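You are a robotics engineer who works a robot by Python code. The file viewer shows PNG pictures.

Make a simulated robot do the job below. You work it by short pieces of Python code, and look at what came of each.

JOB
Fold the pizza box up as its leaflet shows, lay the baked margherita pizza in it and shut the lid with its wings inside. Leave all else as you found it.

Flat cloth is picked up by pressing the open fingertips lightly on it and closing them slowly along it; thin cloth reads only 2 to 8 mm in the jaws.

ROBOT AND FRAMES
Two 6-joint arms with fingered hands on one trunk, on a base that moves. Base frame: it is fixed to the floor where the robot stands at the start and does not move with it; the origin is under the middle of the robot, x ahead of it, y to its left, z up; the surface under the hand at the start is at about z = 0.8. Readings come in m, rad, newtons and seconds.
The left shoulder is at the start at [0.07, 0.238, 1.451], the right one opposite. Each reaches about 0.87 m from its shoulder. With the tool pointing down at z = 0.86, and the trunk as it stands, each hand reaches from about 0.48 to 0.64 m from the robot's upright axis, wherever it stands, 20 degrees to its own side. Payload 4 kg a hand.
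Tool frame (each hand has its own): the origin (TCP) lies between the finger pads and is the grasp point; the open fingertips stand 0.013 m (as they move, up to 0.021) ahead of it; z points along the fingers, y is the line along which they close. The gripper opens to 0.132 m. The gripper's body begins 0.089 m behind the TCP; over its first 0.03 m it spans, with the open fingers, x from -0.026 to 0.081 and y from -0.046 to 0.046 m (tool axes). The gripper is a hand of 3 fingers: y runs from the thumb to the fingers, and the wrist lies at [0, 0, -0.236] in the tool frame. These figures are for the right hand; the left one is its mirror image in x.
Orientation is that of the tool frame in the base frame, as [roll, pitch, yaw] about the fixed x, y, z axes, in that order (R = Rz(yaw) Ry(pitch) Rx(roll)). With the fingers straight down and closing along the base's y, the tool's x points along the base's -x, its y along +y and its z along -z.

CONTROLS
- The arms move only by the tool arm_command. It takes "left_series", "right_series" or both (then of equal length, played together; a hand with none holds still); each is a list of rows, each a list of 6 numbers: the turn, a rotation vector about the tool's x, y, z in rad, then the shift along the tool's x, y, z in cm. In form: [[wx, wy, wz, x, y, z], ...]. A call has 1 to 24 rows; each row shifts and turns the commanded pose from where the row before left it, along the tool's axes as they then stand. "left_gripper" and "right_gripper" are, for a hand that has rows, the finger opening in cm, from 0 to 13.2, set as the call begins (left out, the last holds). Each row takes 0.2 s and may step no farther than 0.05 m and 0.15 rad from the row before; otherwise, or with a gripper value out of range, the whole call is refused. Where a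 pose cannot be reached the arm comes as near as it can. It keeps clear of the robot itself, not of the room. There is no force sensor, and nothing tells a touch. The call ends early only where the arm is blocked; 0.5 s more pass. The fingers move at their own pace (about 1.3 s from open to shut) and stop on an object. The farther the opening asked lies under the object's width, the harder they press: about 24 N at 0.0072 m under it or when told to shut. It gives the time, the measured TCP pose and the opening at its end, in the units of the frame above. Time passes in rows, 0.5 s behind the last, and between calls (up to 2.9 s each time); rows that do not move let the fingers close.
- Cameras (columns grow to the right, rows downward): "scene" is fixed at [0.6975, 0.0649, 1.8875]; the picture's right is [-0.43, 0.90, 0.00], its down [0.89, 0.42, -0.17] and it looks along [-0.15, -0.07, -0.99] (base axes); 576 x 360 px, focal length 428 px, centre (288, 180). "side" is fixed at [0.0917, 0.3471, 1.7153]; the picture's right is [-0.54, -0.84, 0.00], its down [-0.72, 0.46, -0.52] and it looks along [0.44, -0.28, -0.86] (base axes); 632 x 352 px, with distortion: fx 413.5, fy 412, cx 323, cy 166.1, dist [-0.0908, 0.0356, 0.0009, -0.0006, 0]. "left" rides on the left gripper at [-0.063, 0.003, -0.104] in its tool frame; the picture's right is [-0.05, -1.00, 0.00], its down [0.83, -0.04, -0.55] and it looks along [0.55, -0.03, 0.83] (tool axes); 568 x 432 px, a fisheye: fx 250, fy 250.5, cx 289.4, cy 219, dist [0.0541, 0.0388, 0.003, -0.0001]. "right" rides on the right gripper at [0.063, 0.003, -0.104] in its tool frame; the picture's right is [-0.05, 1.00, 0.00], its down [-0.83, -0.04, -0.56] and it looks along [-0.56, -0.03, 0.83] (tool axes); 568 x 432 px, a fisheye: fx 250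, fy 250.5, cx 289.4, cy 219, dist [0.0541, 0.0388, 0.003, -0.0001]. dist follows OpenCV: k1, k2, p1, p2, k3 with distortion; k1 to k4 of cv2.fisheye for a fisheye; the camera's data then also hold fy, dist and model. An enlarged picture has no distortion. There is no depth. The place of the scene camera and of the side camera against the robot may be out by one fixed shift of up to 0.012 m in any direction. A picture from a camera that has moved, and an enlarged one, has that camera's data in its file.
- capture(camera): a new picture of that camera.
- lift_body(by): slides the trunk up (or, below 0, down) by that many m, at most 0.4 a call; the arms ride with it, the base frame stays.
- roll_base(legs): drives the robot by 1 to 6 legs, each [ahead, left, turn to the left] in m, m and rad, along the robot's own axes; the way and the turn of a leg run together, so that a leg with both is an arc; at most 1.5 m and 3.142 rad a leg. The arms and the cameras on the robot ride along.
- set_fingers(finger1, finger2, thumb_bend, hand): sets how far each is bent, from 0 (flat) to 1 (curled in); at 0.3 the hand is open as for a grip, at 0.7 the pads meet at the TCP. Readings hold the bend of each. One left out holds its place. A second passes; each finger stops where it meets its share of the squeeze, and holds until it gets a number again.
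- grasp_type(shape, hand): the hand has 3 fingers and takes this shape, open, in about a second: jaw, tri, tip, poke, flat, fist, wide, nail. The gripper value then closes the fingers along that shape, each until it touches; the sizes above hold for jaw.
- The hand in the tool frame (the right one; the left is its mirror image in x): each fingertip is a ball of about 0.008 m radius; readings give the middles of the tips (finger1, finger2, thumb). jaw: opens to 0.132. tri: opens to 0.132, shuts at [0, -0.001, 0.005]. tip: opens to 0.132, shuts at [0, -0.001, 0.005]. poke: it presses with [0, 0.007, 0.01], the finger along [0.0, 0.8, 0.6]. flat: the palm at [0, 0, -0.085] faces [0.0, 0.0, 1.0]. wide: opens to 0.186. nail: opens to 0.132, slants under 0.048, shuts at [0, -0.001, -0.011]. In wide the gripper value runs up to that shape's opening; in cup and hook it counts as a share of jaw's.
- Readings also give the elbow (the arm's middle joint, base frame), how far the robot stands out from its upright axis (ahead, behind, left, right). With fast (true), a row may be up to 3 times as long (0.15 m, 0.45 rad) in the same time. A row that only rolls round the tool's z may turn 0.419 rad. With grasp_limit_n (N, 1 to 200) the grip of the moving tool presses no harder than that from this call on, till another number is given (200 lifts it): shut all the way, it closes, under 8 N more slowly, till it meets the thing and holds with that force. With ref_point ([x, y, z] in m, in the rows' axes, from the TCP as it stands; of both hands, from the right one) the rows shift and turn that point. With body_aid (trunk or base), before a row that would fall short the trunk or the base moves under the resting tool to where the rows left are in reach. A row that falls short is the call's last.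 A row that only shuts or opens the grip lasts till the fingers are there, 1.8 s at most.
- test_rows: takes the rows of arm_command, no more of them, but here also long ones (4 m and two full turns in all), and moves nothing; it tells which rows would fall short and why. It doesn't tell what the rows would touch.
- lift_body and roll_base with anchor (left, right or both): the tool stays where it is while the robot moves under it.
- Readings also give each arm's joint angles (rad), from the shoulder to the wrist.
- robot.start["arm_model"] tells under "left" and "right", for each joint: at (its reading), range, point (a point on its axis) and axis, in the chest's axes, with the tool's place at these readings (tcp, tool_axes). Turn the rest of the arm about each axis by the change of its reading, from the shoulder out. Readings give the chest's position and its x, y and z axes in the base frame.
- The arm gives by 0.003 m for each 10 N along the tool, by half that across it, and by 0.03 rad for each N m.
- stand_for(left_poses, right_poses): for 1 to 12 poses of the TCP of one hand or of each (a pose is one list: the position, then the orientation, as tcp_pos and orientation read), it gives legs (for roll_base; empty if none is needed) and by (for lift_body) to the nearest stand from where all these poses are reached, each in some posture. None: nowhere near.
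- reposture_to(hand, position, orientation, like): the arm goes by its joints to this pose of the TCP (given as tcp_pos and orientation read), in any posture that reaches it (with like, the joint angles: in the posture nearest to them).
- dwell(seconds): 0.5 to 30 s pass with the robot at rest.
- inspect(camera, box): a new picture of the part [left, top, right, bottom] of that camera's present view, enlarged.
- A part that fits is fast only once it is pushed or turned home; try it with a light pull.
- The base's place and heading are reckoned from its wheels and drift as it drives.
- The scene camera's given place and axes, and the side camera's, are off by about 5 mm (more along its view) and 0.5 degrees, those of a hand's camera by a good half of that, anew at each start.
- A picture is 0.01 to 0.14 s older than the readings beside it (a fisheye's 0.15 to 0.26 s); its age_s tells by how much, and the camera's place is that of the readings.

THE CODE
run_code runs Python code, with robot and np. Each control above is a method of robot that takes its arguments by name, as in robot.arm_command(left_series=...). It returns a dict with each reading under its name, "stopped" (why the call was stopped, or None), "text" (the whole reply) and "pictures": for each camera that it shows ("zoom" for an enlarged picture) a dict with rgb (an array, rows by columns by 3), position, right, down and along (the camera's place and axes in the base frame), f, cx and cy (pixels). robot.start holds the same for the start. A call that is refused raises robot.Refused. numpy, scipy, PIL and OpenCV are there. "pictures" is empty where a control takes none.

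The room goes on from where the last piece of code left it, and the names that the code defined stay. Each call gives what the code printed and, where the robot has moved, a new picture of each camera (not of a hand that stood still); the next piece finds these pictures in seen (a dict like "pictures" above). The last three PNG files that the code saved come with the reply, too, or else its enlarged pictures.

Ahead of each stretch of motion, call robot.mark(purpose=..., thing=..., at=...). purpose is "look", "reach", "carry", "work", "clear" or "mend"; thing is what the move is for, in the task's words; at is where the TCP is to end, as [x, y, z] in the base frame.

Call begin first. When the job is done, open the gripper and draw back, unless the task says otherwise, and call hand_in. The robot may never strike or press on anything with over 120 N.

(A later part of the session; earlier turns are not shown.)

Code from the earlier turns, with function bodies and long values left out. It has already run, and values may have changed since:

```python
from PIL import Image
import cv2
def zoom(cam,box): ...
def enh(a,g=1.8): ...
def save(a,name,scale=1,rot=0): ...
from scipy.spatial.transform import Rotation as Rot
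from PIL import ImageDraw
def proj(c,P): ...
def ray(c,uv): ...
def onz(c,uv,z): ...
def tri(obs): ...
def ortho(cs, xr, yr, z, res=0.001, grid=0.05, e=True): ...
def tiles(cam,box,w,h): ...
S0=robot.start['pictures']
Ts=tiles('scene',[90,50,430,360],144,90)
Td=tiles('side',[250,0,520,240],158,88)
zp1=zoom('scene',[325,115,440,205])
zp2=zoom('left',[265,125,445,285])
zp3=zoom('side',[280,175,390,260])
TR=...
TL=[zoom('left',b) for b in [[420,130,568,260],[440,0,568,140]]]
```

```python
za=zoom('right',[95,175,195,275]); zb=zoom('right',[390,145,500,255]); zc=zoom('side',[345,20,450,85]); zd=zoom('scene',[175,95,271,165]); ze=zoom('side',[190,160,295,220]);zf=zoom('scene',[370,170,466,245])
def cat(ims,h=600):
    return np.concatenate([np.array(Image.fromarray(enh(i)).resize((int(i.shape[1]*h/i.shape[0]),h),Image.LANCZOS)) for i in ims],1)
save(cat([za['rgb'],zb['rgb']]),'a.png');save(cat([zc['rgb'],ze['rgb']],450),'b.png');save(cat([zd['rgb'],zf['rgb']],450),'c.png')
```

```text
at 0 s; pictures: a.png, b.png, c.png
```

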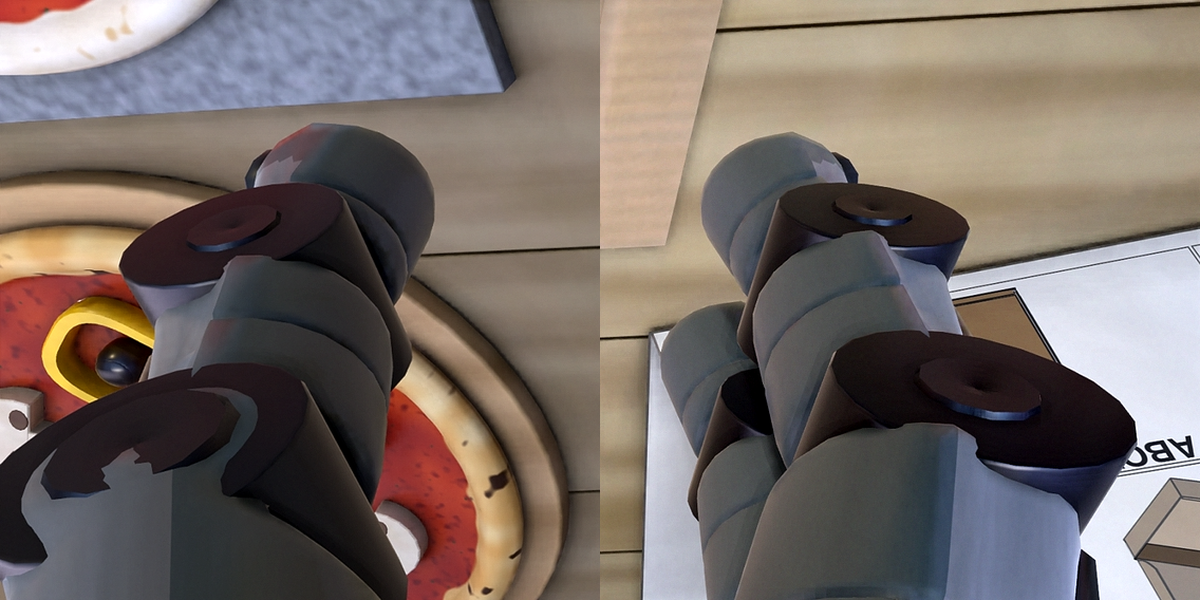

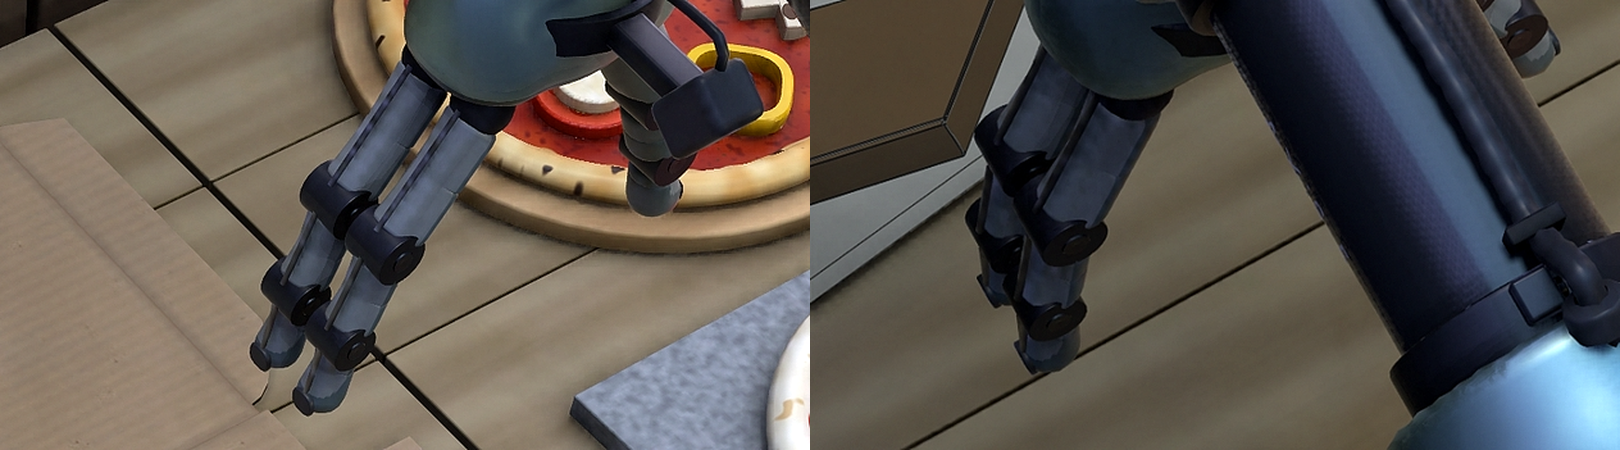

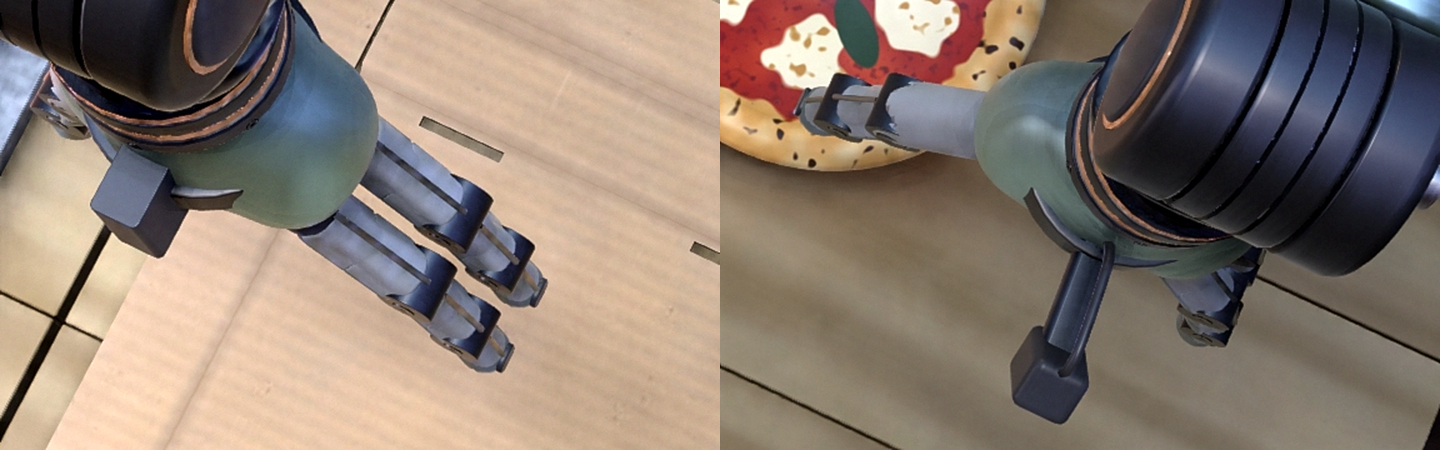

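```python
from scipy.optimize import least_squares
AM=robot.start['arm_model']
def fk(hand,q,chest=None,full=False):
    m=AM[hand]; R=np.eye(3); t=np.zeros(3); pts=[]
    for i in range(7):
        a=np.array(m['axis'][i]); p=np.array(m['point'][i])
        pts.append(R@p+t)
        if np.linalg.norm(a)<0.5: continue
        Ri=Rot.from_rotvec(a/np.linalg.norm(a)*(q[i]-m['at'][i])).as_matrix()
        t=t+R@(p-Ri@p); R=R@Ri
    P=R@np.array(m['tcp'])+t; T=R@np.array(m['tool_axes']).T
    if chest is None: chest=CH
    cp,cR=chest
    if full: return cp+cR@P,cR@T,[cp+cR@p for p in pts]
    return cp+cR@P,cR@T
def chest_of(r): return (np.array(r['chest position']),np.array(r['chest axes']).T)
CH=chest_of(robot.start)
def pose_of(r,h): return np.array(r[h+'_tcp_pos']),Rot.from_euler('xyz',r[h+'_orientation']).as_matrix()
for h in ['left','right']:
    print(fk(h,robot.start[h+'_joint angles']),pose_of(robot.start,h))
IDX=[0,1,3,4,5,6]
def ik(hand,p,R,q0,chest=None):
    rg=np.array(AM[hand]['range'])[IDX]
    def f(x):
        q=np.zeros(7);q[IDX]=x;P,T=fk(hand,q,chest)
        return np.r_[(P-p),0.2*Rot.from_matrix(T.T@R).as_rotvec()]
    x0=np.clip(np.array(q0)[IDX],rg[:,0]+1e-4,rg[:,1]-1e-4)
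    s=least_squares(f,x0,bounds=(rg[:,0],rg[:,1]),xtol=1e-6,ftol=1e-8)
    q=np.zeros(7);q[IDX]=s.x
    return q,np.linalg.norm(s.fun),np.min(np.r_[s.x-rg[:,0],rg[:,1]-s.x])
save(ortho([S0['scene']]+Ts,(0.31,0.96),(-0.33,0.05),0.8,res=0.0005,grid=0.05),'a.png')
# leaflet corners
print(tri([(S0['scene'],(241.5,323)),(S0['side'],(256,15))]))
print(tri([(S0['scene'],(268.5,245.5)),(S0['side'],(300,117))]))
print(tri([(S0['right'],(398,275)),(S0['side'],(256,15))]))
```

```text
(array([0.50836635, 0.2480887 , 0.98809735]), array([[-1.00001438e+00, -4.82888436e-04,  9.69878589e-04],
       [-4.84928085e-04,  9.99999946e-01, -6.80401960e-05],
       [-9.69845497e-04, -6.85086148e-05, -1.00001456e+00]])) (array([0.5122, 0.2483, 0.9867]), array([[-9.99999324e-01,  5.93246104e-04, -9.99648244e-04],
       [ 5.92653259e-04,  9.99999648e-01,  5.93246104e-04],
       [ 9.99999833e-04,  5.92653259e-04, -9.99999324e-01]]))
(array([ 0.55659896, -0.18027405,  1.06572343]), array([[-1.00000966e+00, -2.52228298e-04,  3.10226689e-03],
       [-2.56080684e-04,  9.99999848e-01, -6.16002753e-04],
       [-3.10207992e-03, -6.16325808e-04, -1.00000956e+00]])) (array([ 0.5593, -0.181 ,  1.0626]), array([[-9.99999324e-01, -5.93246104e-04, -9.99648244e-04],
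       [-5.92653259e-04,  9.99999648e-01, -5.93246104e-04],
       [ 9.99999833e-04, -5.92653259e-04, -9.99999324e-01]]))
(array([0.84922013, 0.04521225, 1.08008827]), [np.float64(0.0023514091272717687), np.float64(0.002351409127271739)])
(array([0.70618244, 0.02022873, 0.82710856]), [np.float64(0.0056544678290951006), np.float64(0.005654467829094992)])
(array([0.88073001, 0.00773608, 0.93925408]), [np.float64(0.08858503384419676), np.float64(0.0885850338441968)])
at 0 s; pictures: a.png
```

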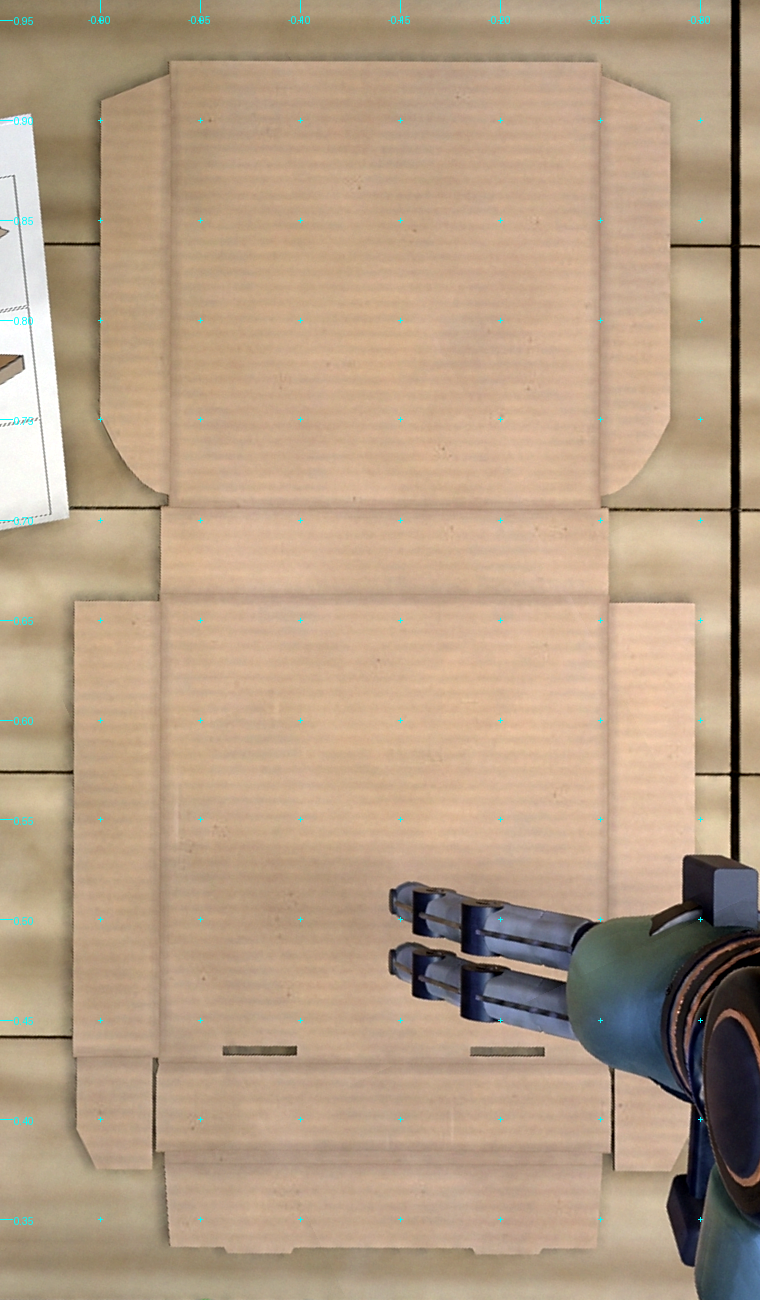

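```python
def tips_w(r,h):
    p,R=pose_of(r,h); return np.array([p+R@np.array(t) for t in r[h+'_fingertips']])
def overlay(c,balls=[],lines=[],scale=1,rad=0.008,e=True):
    a=enh(c['rgb']) if e else c['rgb']
    im=Image.fromarray(a)
    if scale!=1: im=im.resize((int(im.width*scale),int(im.height*scale)),Image.LANCZOS)
    d=ImageDraw.Draw(im)
    for P in balls:
        v=P-c['position']; L=np.linalg.norm(v); v=v/L
        if v@c['along']<0.1: continue
        e1=np.cross(v,c['down']);e1/=np.linalg.norm(e1);e2=np.cross(v,e1)
        th=np.linspace(0,2*np.pi,40)[:,None]
        uv=proj(c,P+rad*(np.cos(th)*e1+np.sin(th)*e2))*scale
        d.line([tuple(x) for x in uv],fill=(0,255,0))
        u=proj(c,P)*scale; d.ellipse([u[0]-1,u[1]-1,u[0]+1,u[1]+1],fill=(0,255,0))
    for Ls in lines:
        Ls=np.array(Ls)
        pts=np.concatenate([np.linspace(Ls[i],Ls[i+1],12) for i in range(len(Ls)-1)])
        ok=(pts-c['position'])@c['along']>0.01
        if ok.sum()>1: d.line([tuple(x) for x in proj(c,pts[ok])*scale],fill=(255,0,255))
    return np.array(im)
def cat(ims,h=600):
    return np.concatenate([np.array(Image.fromarray(i).resize((int(i.shape[1]*h/i.shape[0]),h),Image.LANCZOS)) for i in ims],1)
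T=np.r_[tips_w(robot.start,'left'),tips_w(robot.start,'right')]
zg=zoom('left',[380,175,480,275]); zh=zoom('left',[85,145,195,255])
save(cat([overlay(z,T) for z in (za,zb,zh,zg)],450),'a.png');save(cat([overlay(z,T) for z in (zc,ze)],450),'b.png');save(cat([overlay(z,T) for z in (zd,zf)],450),'c.png')
```

```text
at 0 s; pictures: a.png, b.png, c.png
```

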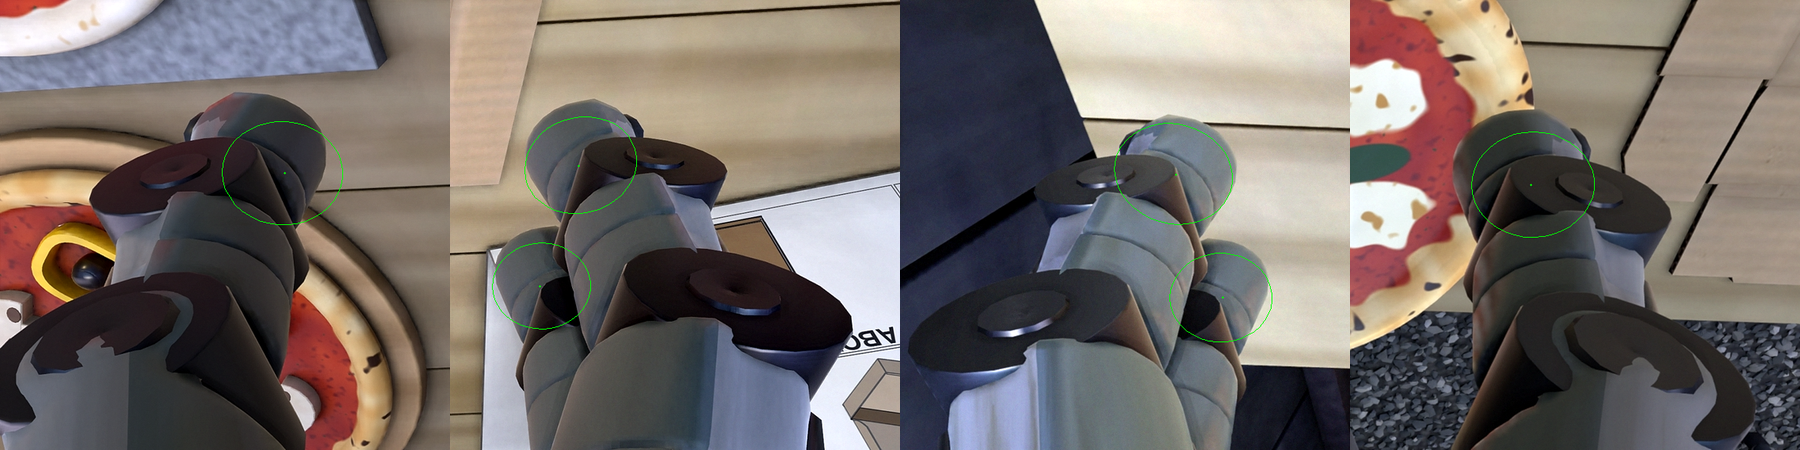

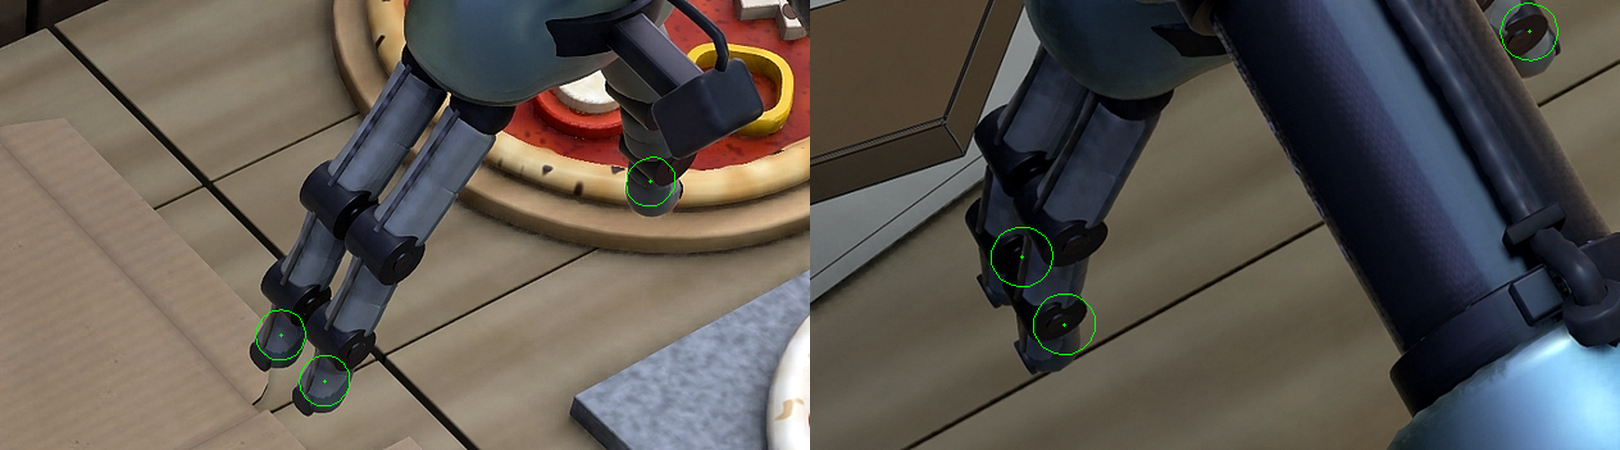

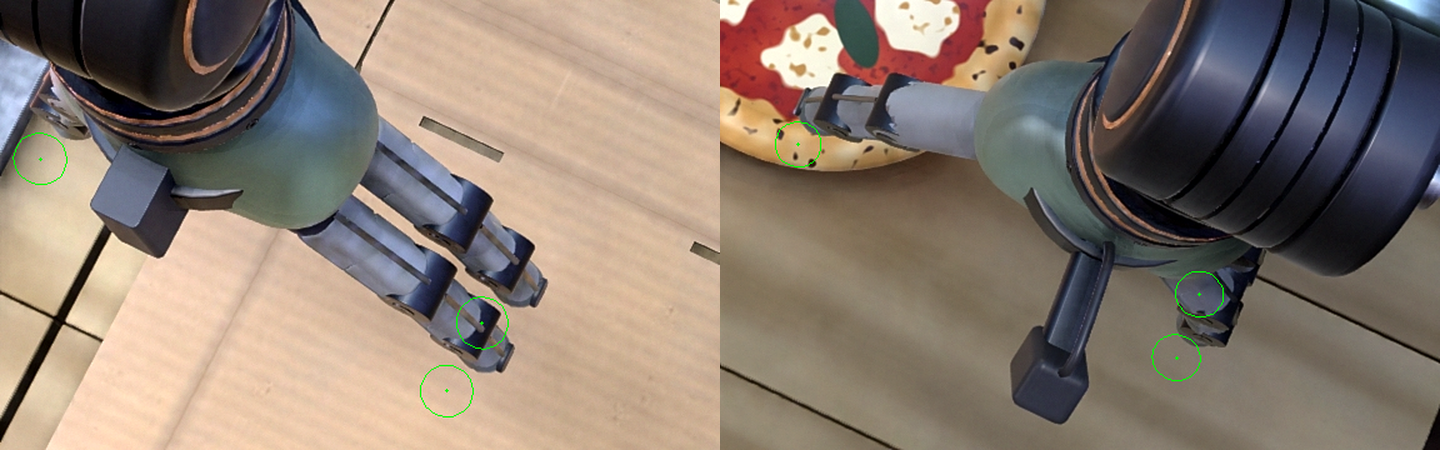

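```python
CAL={k:np.zeros(6) for k in ['scene','side','left','right']}
def corr(c,name,cal=None):
    x=(cal or CAL)[name]; B=np.stack([c['right'],c['down'],c['along']],1)
    B2=B@Rot.from_rotvec(x[3:]).as_matrix()
    d=dict(c); d['position']=c['position']+B@x[:3]; d['right'],d['down'],d['along']=B2.T
    return d
def o2w(u,v,x1,y1,res=0.0005): return np.array([x1-v*res,y1-u*res,0.8])
FE={'right':(0.98,0.05,dict(A=(172,63),B=(607,63),C=(78.5,609),D=(703,606.5),E=(268,1059.5),F=(517.5,1058.5),G=(160.5,1179),H=(626,1177),I=(179.5,1257),s1=(385,666),s2=(362,189),s3=(211,122),s4=(536,944),s5=(211,988),s6=(138,631),s7=(662,964))),
'side':(0.98,0.05,dict(B=(599,58),C=(73,606),D=(695,603.5),E=(261,1055.5),F=(509,1054.5),G=(154,1175),H=(617,1173),I=(172,1252.5),J=(598,1251),s1=(378,663),s2=(356,186),s3=(206,119),s4=(529,941),s5=(204,984),s6=(132,627),s7=(654,961))),
'scene':(0.96,0.05,dict(A=(170,61),B=(600,62),C=(75,601),D=(695,603.5),E=(259.5,1050.5),F=(507.5,1051.5),G=(152.5,1169),H=(615,1171),I=(170,1246),J=(596,1248),s1=(378,660),s2=(359,187),s3=(210,120),s5=(203,979),s6=(133,623))),
'left':(0.75,0.35,dict(C=(679.5,140),E=(871,587),F=(1121.5,585),G=(763,707),H=(1231,703),I=(784,782),J=(1213,780),s1=(988,194),s5=(813,516),s6=(739,160)))}
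OBS=[]  # (camname, camdict, uv, key or point, sigma rad)
for n,(x1,y1,fs) in FE.items():
    for k,(u,v) in fs.items():
        P=o2w(u,v,x1,y1); OBS.append((n,S0[n],P-S0[n]['position'],k,0.0005))
TLw=tips_w(robot.start,'left');TRw=tips_w(robot.start,'right')
def disp(z,uv,x0,h=450):
    s=z['rgb'].shape[0]/h; return ray(z,((uv[0]-x0)*s,uv[1]*s))
for n,z,uv,x0,P in [('right',za,(261,148),0,TRw[2]),('right',zb,(582,149),450,TRw[0]),('right',zb,(544,270),450,TRw[1]),
  ('left',zh,(1180,165),900,TLw[0]),('left',zh,(1218,283),900,TLw[1]),('left',zg,(1518,166),1350,TLw[2]),
  ('side',zc,(278,345),0,TRw[1]),('side',zc,(321,390),0,TRw[0]),('side',zc,(654,190),0,TRw[2]),
  ('side',ze,(1049,343),810,TLw[1]),('side',ze,(1534,52),810,TLw[2]),
  ('scene',zd,(519,284),0,TRw[0]),('scene',zd,(485,350),0,TRw[1]),('scene',zf,(824,111),720,TLw[2]),('scene',zf,(1201,325),720,TLw[0])]:
    OBS.append((n,S0[n],disp(z,uv,x0),P,0.001))
def solve_cal(OBS,verbose=True):
    keys=sorted({o[3] for o in OBS if isinstance(o[3],str)})
    names=['scene','side','left','right']
    init={}
    for o in OBS:
        if isinstance(o[3],str) and o[3] not in init:
            d=o[2]; init[o[3]]=o[1]['position']+d*(0.8-o[1]['position'][2])/d[2]
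    def unpack(x):
        cal={n:x[6*i:6*i+6] for i,n in enumerate(names)}
        pts={k:np.r_[x[25+2*i:27+2*i],x[24]] for i,k in enumerate(keys)}
        return cal,pts
    def f(x):
        cal,pts=unpack(x); r=[]
        for n,c,d,k,s in OBS:
            P=pts[k] if isinstance(k,str) else k
            B=np.stack([c['right'],c['down'],c['along']],1); dl=np.linalg.solve(B,d); dl/=np.linalg.norm(dl)
            dw=B@Rot.from_rotvec(cal[n][3:]).apply(dl); pos=c['position']+B@cal[n][:3]
            r+=list(np.cross(P-pos,dw)/s)
        for n in names:
            sp,sr=(0.008,0.008) if n in('scene','side') else (0.002,0.004)
            r+=list(cal[n][:3]/sp)+list(cal[n][3:]/sr)
        r.append((x[24]-0.8024)/0.01)
        return np.array(r)
    x0=np.r_[np.zeros(24),0.8024,np.concatenate([init[k][:2] for k in keys])]
    s=least_squares(f,x0,x_scale=0.001)
    cal,pts=unpack(s.x)
    if verbose:
        print('cost',s.cost,len(OBS)); 
        cov=np.linalg.inv(s.jac.T@s.jac); print('z',s.x[24],np.sqrt(cov[24,24]))
        for n in names: print(n,np.round(cal[n],4))
        for k in keys: print(k,np.round(pts[k],4))
        rr=np.linalg.norm(s.fun[:3*len(OBS)].reshape(-1,3),axis=1); print([(o[0],o[3] if isinstance(o[3],str) else 'tip',round(a,1)) for o,a in zip(OBS,rr) if a>2])
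    return cal,pts
np.set_printoptions(precision=4,suppress=True,linewidth=150)
CAL,PTS=solve_cal(OBS)
```

```text
cost 24.034020825613567 72
z 0.8023794243103934 0.0009290169173301291
scene [-0.0074  0.0032 -0.0036 -0.0108 -0.0036 -0.007 ]
side [-0.0017 -0.0057  0.0058 -0.0013  0.0036 -0.0014]
left [ 0.0015  0.0022 -0.0014  0.0001 -0.0059  0.0014]
right [ 0.0014  0.0027  0.0025 -0.0009 -0.0006 -0.0003]
A [ 0.9492 -0.036   0.8024]
B [ 0.95   -0.2516  0.8024]
C [0.678  0.01   0.8024]
D [ 0.6794 -0.2997  0.8024]
E [ 0.4547 -0.0837  0.8024]
F [ 0.4553 -0.2074  0.8024]
G [ 0.3953 -0.0305  0.8024]
H [ 0.3964 -0.2613  0.8024]
I [ 0.3571 -0.0399  0.8024]
J [ 0.358  -0.252   0.8024]
s1 [ 0.6498 -0.1419  0.8024]
s2 [ 0.8865 -0.1307  0.8024]
s3 [ 0.9196 -0.0559  0.8024]
s4 [ 0.5119 -0.2169  0.8024]
s5 [ 0.4901 -0.0553  0.8024]
s6 [ 0.6674 -0.0193  0.8024]
s7 [ 0.502  -0.2794  0.8024]
[('side', 'tip', np.float64(3.4))]
at 0 s; pictures: none, as the robot has not moved
```

```python
RD=np.diag([-1.,1,-1])
def Rx(a): return Rot.from_euler('x',a,degrees=True).as_matrix()
def Ry(a): return Rot.from_euler('y',a,degrees=True).as_matrix()
def Rz(a): return Rot.from_euler('z',a,degrees=True).as_matrix()
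for dz in (0.08,0.13,0.18):
  for dx in (0,0.05):
    ch=(CH[0]+[dx,-0.145,-dz],CH[1])
    print('dz',dz,'dx',dx)
    for h,ys in (('left',(0.0,-0.08,-0.145)),):
        for y in ys:
            out=[]
            for x in (0.33,0.38,0.45,0.52,0.58,0.64,0.70,0.76):
                s=''
                for z in (0.80,0.87):
                    q,e,m=ik(h,np.array([x,y,z]),RD,robot.start[h+'_joint angles'],ch)
                    s+='%5.2f'%m if e<1e-3 else '  -- '
                out.append(s)
            print(h,y,'|'.join(out))
zz=zoom('side',[380,170,540,270]); save(enh(zz['rgb']),'a.png',2)
```

```text
dz 0.08 dx 0
left 0.0  0.05  -- | 0.10 0.01| 0.16 0.11| 0.21 0.17| 0.24 0.22|  --  0.25|  --   -- |  --   -- 
left -0.08   --   -- |  --   -- |  --   -- | 0.06 0.00| 0.12 0.08|  --   -- |  --   -- |  --   -- 
left -0.145   --   -- |  --   -- |  --   -- |  --   -- |  --   -- |  --   -- |  --   -- |  --   -- 
dz 0.08 dx 0.05
left 0.0   --   -- | 0.05  -- | 0.12 0.04| 0.17 0.13| 0.21 0.18| 0.25 0.22|  --   -- |  --   -- 
left -0.08   --   -- |  --   -- |  --   -- | 0.00  -- | 0.07 0.02|  --  0.09|  --   -- |  --   -- 
left -0.145   --   -- |  --   -- |  --   -- |  --   -- |  --   -- |  --  0.00|  --   -- |  --   -- 
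dz 0.13 dx 0
left 0.0   --   -- | 0.04  -- | 0.12 0.07| 0.18 0.14| 0.22 0.20|  --  0.24|  --   -- |  --   -- 
left -0.08   --   -- |  --   -- |  --   -- | 0.02  -- | 0.09 0.05|  --  0.12|  --   -- |  --   -- 
left -0.145   --   -- |  --   -- |  --   -- |  --   -- | 0.00  -- |  --   -- |  --   -- |  --   -- 
dz 0.13 dx 0.05
left 0.0   --   -- |  --   -- | 0.07  -- | 0.14 0.09| 0.19 0.16| 0.23 0.21|  --  0.25|  --   -- 
left -0.08   --   -- |  --   -- |  --   -- |  --   -- | 0.03  -- | 0.10 0.06|  --   -- |  --   -- 
left -0.145   --   -- |  --   -- |  --   -- |  --   -- |  --   -- | 0.02  -- |  --   -- |  --   -- 
dz 0.18 dx 0
left 0.0   --   -- |  --   -- | 0.08  -- | 0.16 0.01| 0.21 0.10| 0.24 0.23|  --   -- |  --   -- 
left -0.08   --   -- |  --   -- |  --   -- |  --   -- | 0.06 0.03|  --  0.10|  --   -- |  --   -- 
left -0.145   --   -- |  --   -- |  --   -- |  --   -- |  --   -- |  --  0.02|  --   -- |  --   -- 
dz 0.18 dx 0.05
left 0.0   --   -- |  --   -- | 0.01  -- | 0.11  -- | 0.17 0.02| 0.21 0.13| 0.25 0.24|  --   -- 
left -0.08   --   -- |  --   -- |  --   -- |  --   -- |  --   -- | 0.07 0.04|  --  0.11|  --   -- 
left -0.145   --   -- |  --   -- |  --   -- |  --   -- |  --   -- |  --   -- |  --   -- |  --   --
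at 0 s; pictures: a.png
```

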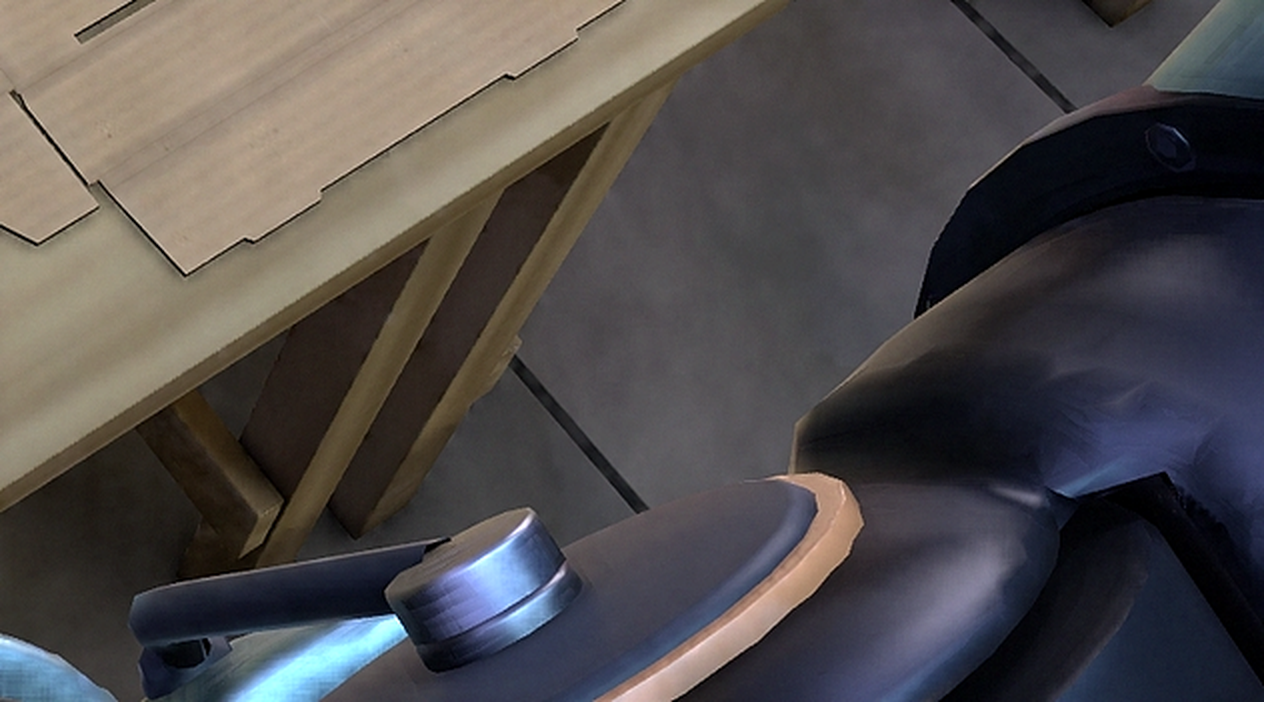

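```python
LAST={}
def upd(r):
    global CH
    LAST.update({k:v for k,v in r.items() if k!='pictures'}); CH=chest_of(LAST)
    if r.get('stopped'): print('STOPPED',r['stopped'])
    return r
def show():
    for h in ('left','right'):
        p,R=pose_of(LAST,h)
        s=''
        if h in CMD: s=' err(mm) %s rot %.3f'%(np.round((p-CMD[h][0])*1000,1),Rot.from_matrix(CMD[h][1].T@R).magnitude())
        print(h,p,'gap',LAST[h+'_finger_gap'],LAST[h+'_shape'],s,'\n   q',LAST[h+'_joint angles'],'\n   tips',np.round(tips_w(LAST,h),4).tolist(),'\n   tool',LAST[h+'_fingertips'])
    print('chest',LAST['chest position'],'base',LAST['robot x, y, heading'],'t',LAST['clock'])
CMD={}
robot.mark(purpose='reach',thing='pizza box',at=[0.512,0.103,0.907])
r=upd(robot.roll_base(legs=[[0,-0.145,0]])); print(r['text'])
r=upd(robot.lift_body(by=-0.08)); show()
```

```text
clock: 1.9
left_tcp_pos: [0.5109, 0.1003, 0.9866]
left_orientation: [3.139, -0.001, 3.141]
left_finger_gap: 0.1321
left_shape: jaw
left_bend: [0.3, 0.3, 0.3]
left_fingertips: [[-0.0119, 0.0747, 0.0048], [0.0123, 0.0738, 0.0053], [0.0004, -0.0753, 0.0043]]
left_joint angles: [0.321, 0.026, 0.0, 1.56, 0.028, -1.88, 1.571]
left_elbow: [0.1986, 0.1005, 1.1564]
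right_tcp_pos: [0.5591, -0.3269, 1.0635]
right_orientation: [3.141, -0.001, -3.141]
right_finger_gap: 0.1319
right_shape: jaw
right_bend: [0.3, 0.3, 0.3]
right_fingertips: [[0.0122, 0.0733, 0.005], [-0.0119, 0.073, 0.0051], [0.0001, -0.0748, 0.0037]]
right_joint angles: [0.538, -0.15, 0.0, 1.47, -0.141, -2.007, -1.555]
right_elbow: [0.2567, -0.3376, 1.1966]
trunk travel left (down, up): [-0.897, 0.043]
robot x, y, heading: [-0.0008, -0.1473, 0.0]
stands out: [0.599, 0.235, 0.33, 0.302]
chest position: [0.0026, -0.1464, 1.4502]
chest axes: [[1.0, -0.0001, -0.0028], [0.0001, 1.0, 0.001], [0.0028, -0.001, 1.0]]
left [0.5114 0.1021 0.9077] gap 0.1321 jaw  
   q [0.319, 0.026, 0.0, 1.555, 0.026, -1.874, 1.571] 
   tips [[0.5233, 0.1768, 0.9029], [0.4991, 0.1759, 0.9025], [0.511, 0.0268, 0.9034]] 
   tool [[-0.0119, 0.0747, 0.0048], [0.0123, 0.0738, 0.0053], [0.0004, -0.0753, 0.0043]]
right [ 0.5592 -0.3261  0.9833] gap 0.1319 jaw  
   q [0.536, -0.148, 0.0, 1.466, -0.141, -2.002, -1.553] 
   tips [[0.547, -0.2528, 0.9783], [0.5711, -0.2531, 0.9781], [0.5591, -0.4009, 0.9796]] 
   tool [[0.0122, 0.0733, 0.005], [-0.0119, 0.073, 0.0051], [0.0001, -0.0748, 0.0037]]
chest [0.0035, -0.1451, 1.3739] base [-0.0008, -0.1471, 0.0] t 3.5
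at 3 s; pictures: scene, right, left, side
```

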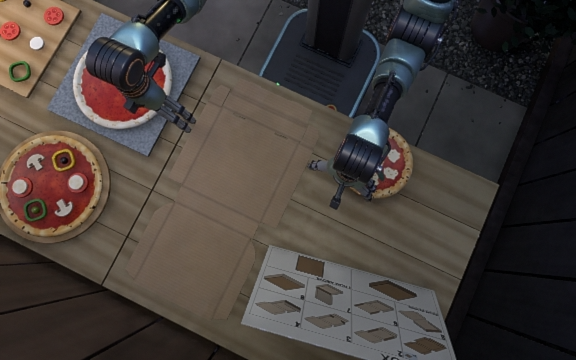

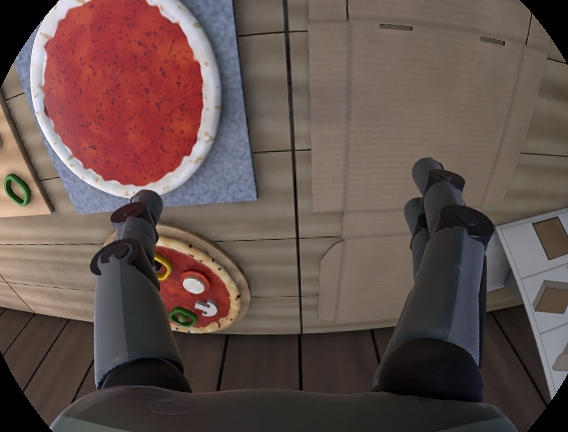

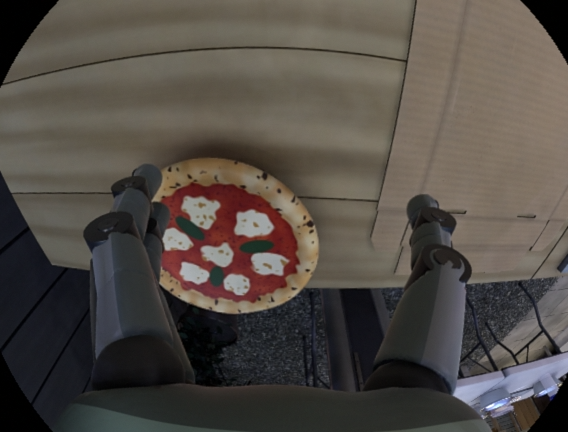

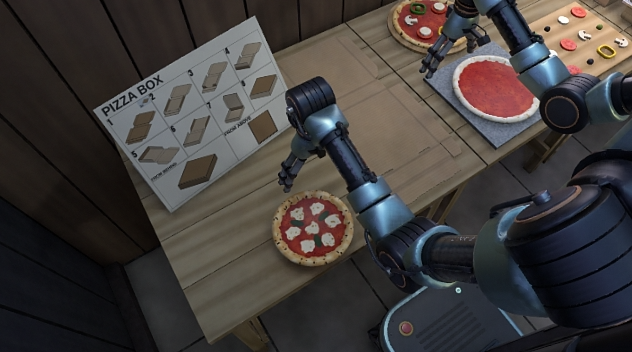

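```python
def Z(cam,box): return corr(zoom(cam,box),cam)
def C(cam): return corr(robot.capture(camera=cam)['pictures'][cam],cam)
TR=[Z('right',b) for b in [[300,0,430,110],[420,0,560,120],[300,100,430,230]]]
TL=[Z('left',b) for b in [[360,150,470,270],[450,150,568,270],[370,20,500,160]]]
def markpts(img,xr,yr,res,pts):
    im=Image.fromarray(img);d=ImageDraw.Draw(im)
    for k,P in pts.items():
        u=(yr[1]-P[1])/res;v=(xr[1]-P[0])/res
        d.ellipse([u-4,v-4,u+4,v+4],outline=(255,0,0));d.text((u+5,v+3),k,fill=(255,0,0))
    return np.array(im)
xr,yr=(0.33,0.70),(-0.32,0.03)
a=markpts(ortho([C('right')]+TR,xr,yr,0.8024,res=0.0005),xr,yr,0.0005,PTS)
b=markpts(ortho([C('left')]+TL,xr,yr,0.8024,res=0.0005),xr,yr,0.0005,PTS)
save(np.concatenate([a,b],1),'a.png')
zp5=Z('side',[260,180,366,275]); save(enh(zp5['rgb']),'b.png',2)
zp6=Z('left',[150,140,330,320]); save(enh(zp6['rgb']),'c.png',2)
```

```text
at 3 s; pictures: a.png, b.png, c.png
```

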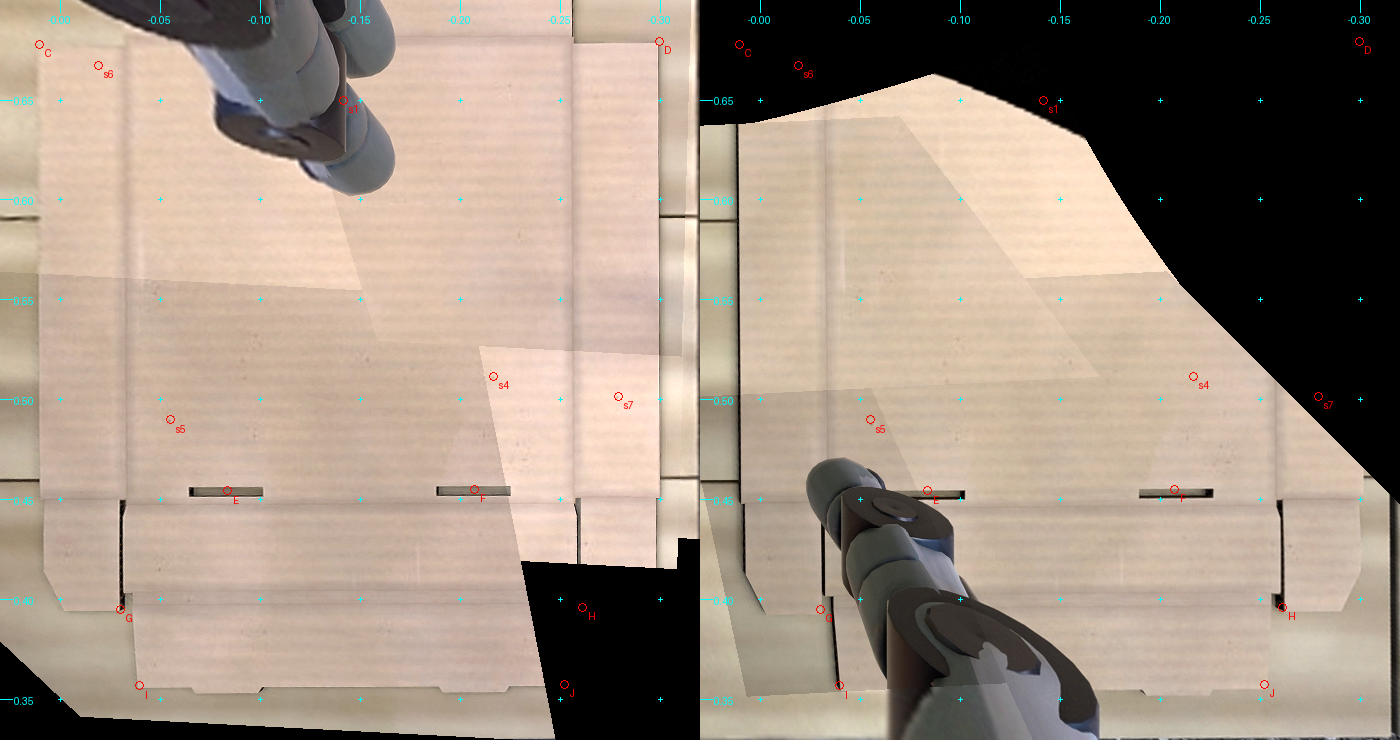

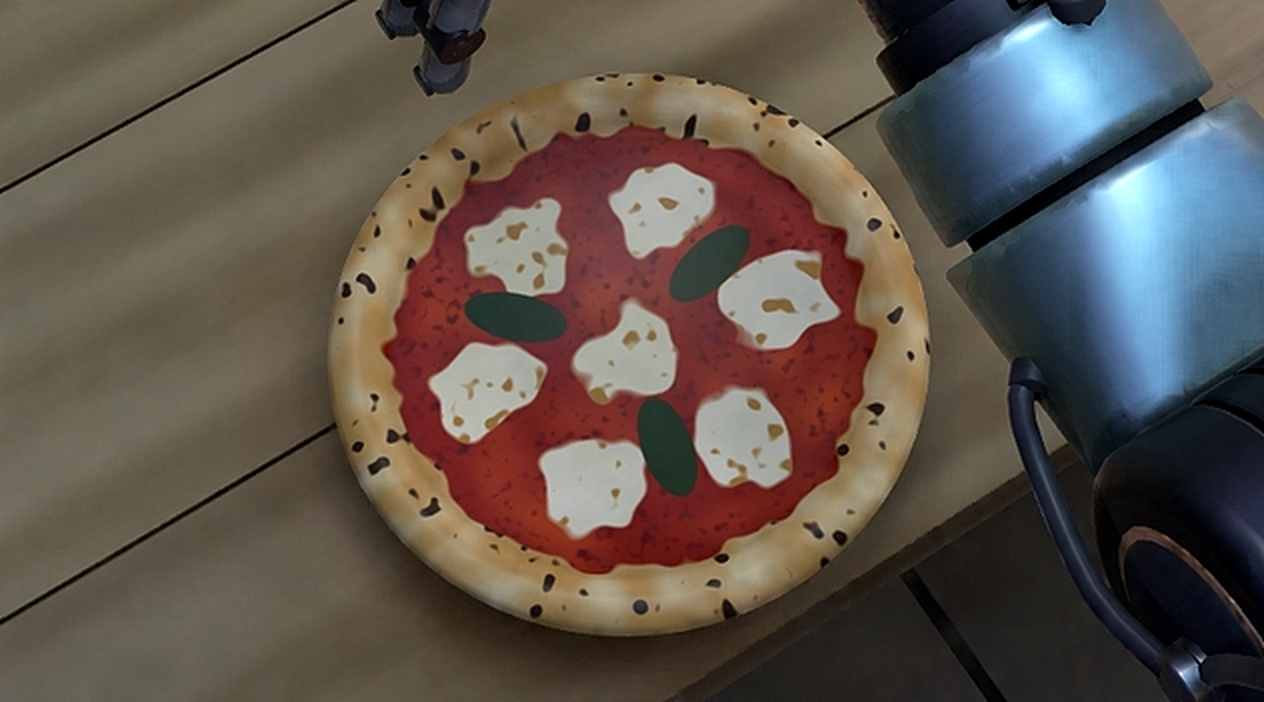

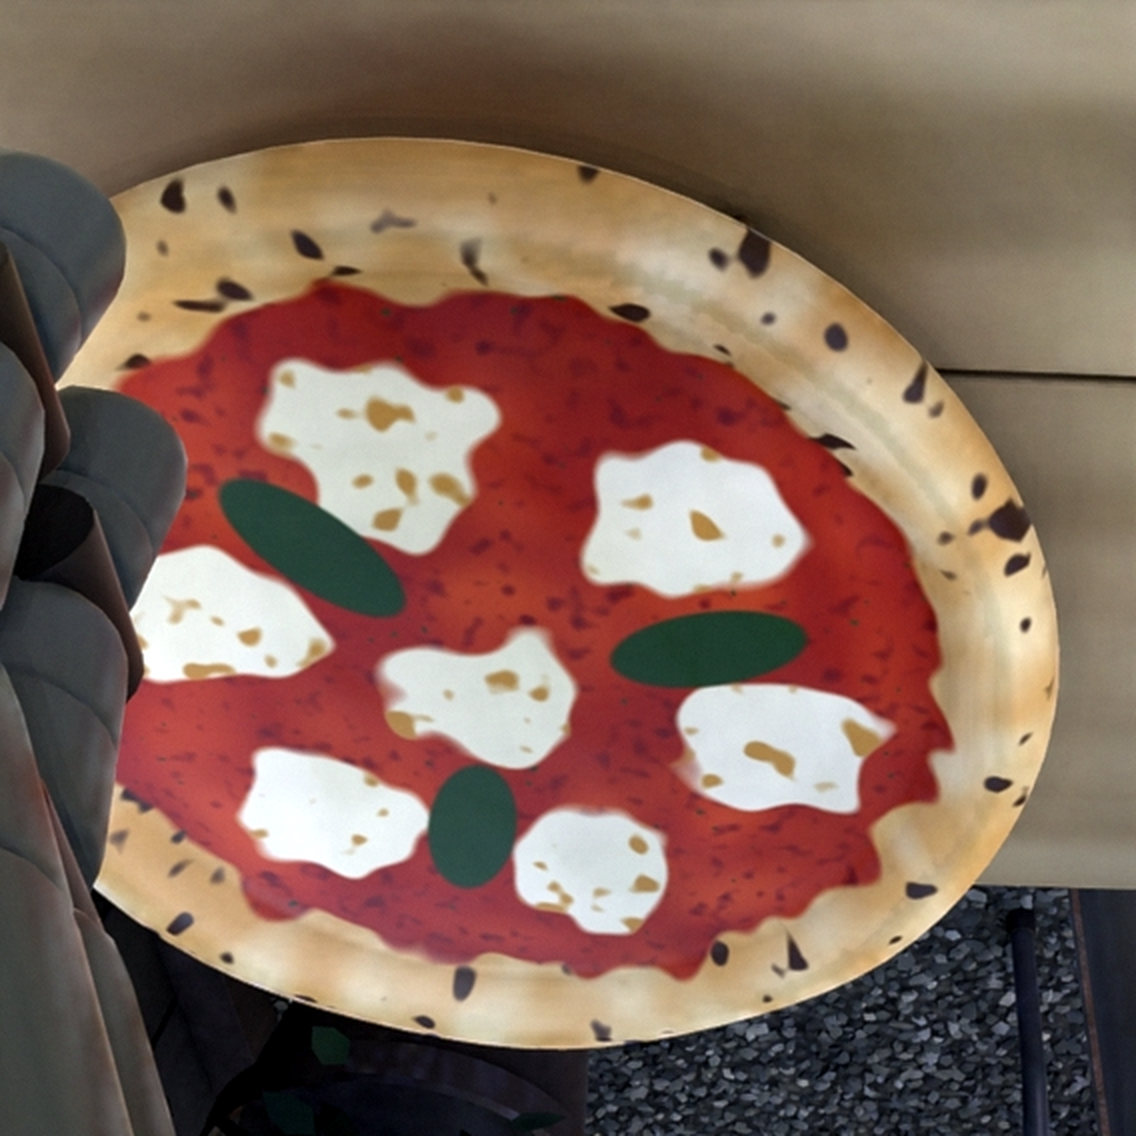

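```python
from scipy.spatial.transform import Slerp
for h in ('left','right'): CMD[h]=pose_of(LAST,h)
def seg(a,b,n,ease=False):
    out=[]; rv=Rot.from_matrix(a[1].T@b[1]).as_rotvec()
    for i in range(1,n+1):
        s=i/n
        if ease: s=0.5*s+0.5*(0.5-0.5*np.cos(np.pi*s))
        out.append((a[0]+(np.array(b[0])-a[0])*s,a[1]@Rot.from_rotvec(rv*s).as_matrix()))
    return out
def nseg(a,b,dp=0.03,dr=0.11):
    return max(1,int(np.ceil(max(np.linalg.norm(np.array(b[0])-a[0])/dp,Rot.from_matrix(a[1].T@b[1]).magnitude()/dr)-1e-6)))
def path(h,wps,dp=0.03,dr=0.11,start=None):
    a=start or CMD[h]; out=[]
    for w in wps:
        b=(np.array(w[0],float),w[1]); out+=seg(a,b,w[2] if len(w)>2 else nseg(a,b,dp,dr)); a=b
    return out
def rows_of(a,ps):
    rows=[]
    for b in ps:
        rows.append([float(x) for x in np.r_[Rot.from_matrix(a[1].T@b[1]).as_rotvec(),100*(a[1].T@(b[0]-a[0]))]]); a=b
    return rows
def check(h,ps,q=None,chest=None,verbose=True):
    q=np.array(LAST[h+'_joint angles'] if q is None else q); worst=9;we=0;jump=0;bad=[]
    for i,(p,R) in enumerate(ps):
        q2,e,m=ik(h,p,R,q,chest); jump=max(jump,np.abs(q2-q).max()); q=q2
        worst=min(worst,m);we=max(we,e)
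        if e>1e-3: bad.append(i)
    if verbose: print(h,'n',len(ps),'margin %.2f err %.4f jump %.2f'%(worst,we,jump),'bad',bad,'q',np.round(q,2))
    return q,not bad
def go(L=None,R=None,lg=None,rg=None,force=False,**kw):
    P={'left':L,'right':R}; n=max(len(L or []),len(R or []))
    for h in P:
        if P[h] is not None:
            if len(P[h])==0: P[h]=[CMD[h]]
            P[h]=list(P[h])+[P[h][-1]]*(max(n,1)-len(P[h]))
            q,ok=check(h,P[h],verbose=False)
            if not ok and not force:
                check(h,P[h]); raise Exception('unreachable')
    n=max(n,1)
    for s in range(0,n,24):
        a=dict(kw)
        for h,g in (('left',lg),('right',rg)):
            if P[h] is not None:
                a[h+'_series']=rows_of(CMD[h],P[h][s:s+24])
                if g is not None and s==0: a[h+'_gripper']=g
        r=upd(robot.arm_command(**a))
        for h in P:
            if P[h] is not None: CMD[h]=P[h][s:s+24][-1]
        if r.get('stopped'):
            print(r['text']); break
    return r
robot.mark(purpose='reach',thing='left side wall of the pizza box',at=[0.55,-0.005,0.835])
upd(robot.grasp_type(shape='nail',hand='left')); upd(robot.grasp_type(shape='nail',hand='right')); show()
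RL1=Rx(-12)@RD; RR1=Rx(15)@RD
Lp=path('left',[([0.55,-0.005,0.835],RL1,7)]); Rp=path('right',[([0.55,-0.17,0.835],RR1,7)])
check('left',Lp);check('right',Rp)
r=go(Lp,Rp,lg=3.0,rg=5.0); show()
```

```text
left [0.5105 0.1025 0.9075] gap 0.1321 nail  err(mm) [-0.9  0.4 -0.2] rot 0.000 
   q [0.319, 0.026, 0.0, 1.553, 0.026, -1.873, 1.571] 
   tips [[0.5224, 0.1772, 0.9027], [0.4982, 0.1763, 0.9023], [0.5101, 0.0272, 0.9032]] 
   tool [[-0.0119, 0.0747, 0.0048], [0.0123, 0.0738, 0.0053], [0.0004, -0.0753, 0.0043]]
right [ 0.5593 -0.3264  0.9832] gap 0.1319 nail  err(mm) [ 0.1 -0.3 -0.1] rot 0.000 
   q [0.536, -0.15, 0.0, 1.464, -0.141, -2.0, -1.553] 
   tips [[0.5471, -0.2531, 0.9782], [0.5712, -0.2534, 0.978], [0.5592, -0.4012, 0.9795]] 
   tool [[0.0122, 0.0733, 0.005], [-0.0119, 0.073, 0.0051], [0.0001, -0.0748, 0.0037]]
chest [0.0036, -0.1451, 1.3738] base [-0.0008, -0.1471, 0.0] t 5.3
left n 7 margin 0.18 err 0.0000 jump 0.08 bad [] q [ 0.45 -0.1   0.    1.1   0.12 -1.55  1.61]
right n 7 margin 0.08 err 0.0000 jump 0.11 bad [] q [ 0.5  -0.29  0.    0.96  0.   -1.44 -1.43]
left [0.5277 0.0556 0.8753] gap 0.0846 nail  err(mm) [-22.3  60.6  40.3] rot 0.121 
   q [0.356, -0.042, 0.0, 1.398, 0.049, -1.749, 1.593] 
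   tips [[0.5393, 0.0996, 0.8659], [0.5158, 0.1001, 0.8662], [0.5278, 0.0018, 0.875]] 
   tool [[-0.0116, 0.0447, 0.0055], [0.0119, 0.0451, 0.0051], [-0.0001, -0.0536, 0.0051]]
right [ 0.555  -0.2695  0.9294] gap 0.0829 nail  err(mm) [  5.  -99.5  94.4] rot 0.166 
   q [0.482, -0.22, 0.0, 1.354, -0.105, -1.831, -1.496] 
   tips [[0.5433, -0.2252, 0.9301], [0.5669, -0.2254, 0.9299], [0.5551, -0.3229, 0.9201]] 
   tool [[0.0117, 0.0442, 0.0035], [-0.0119, 0.044, 0.0037], [-0.0001, -0.054, 0.0042]]
chest [0.0039, -0.1453, 1.3738] base [-0.0008, -0.1471, 0.0] t 6.3
at 7 s; pictures: scene, right, left, side
```

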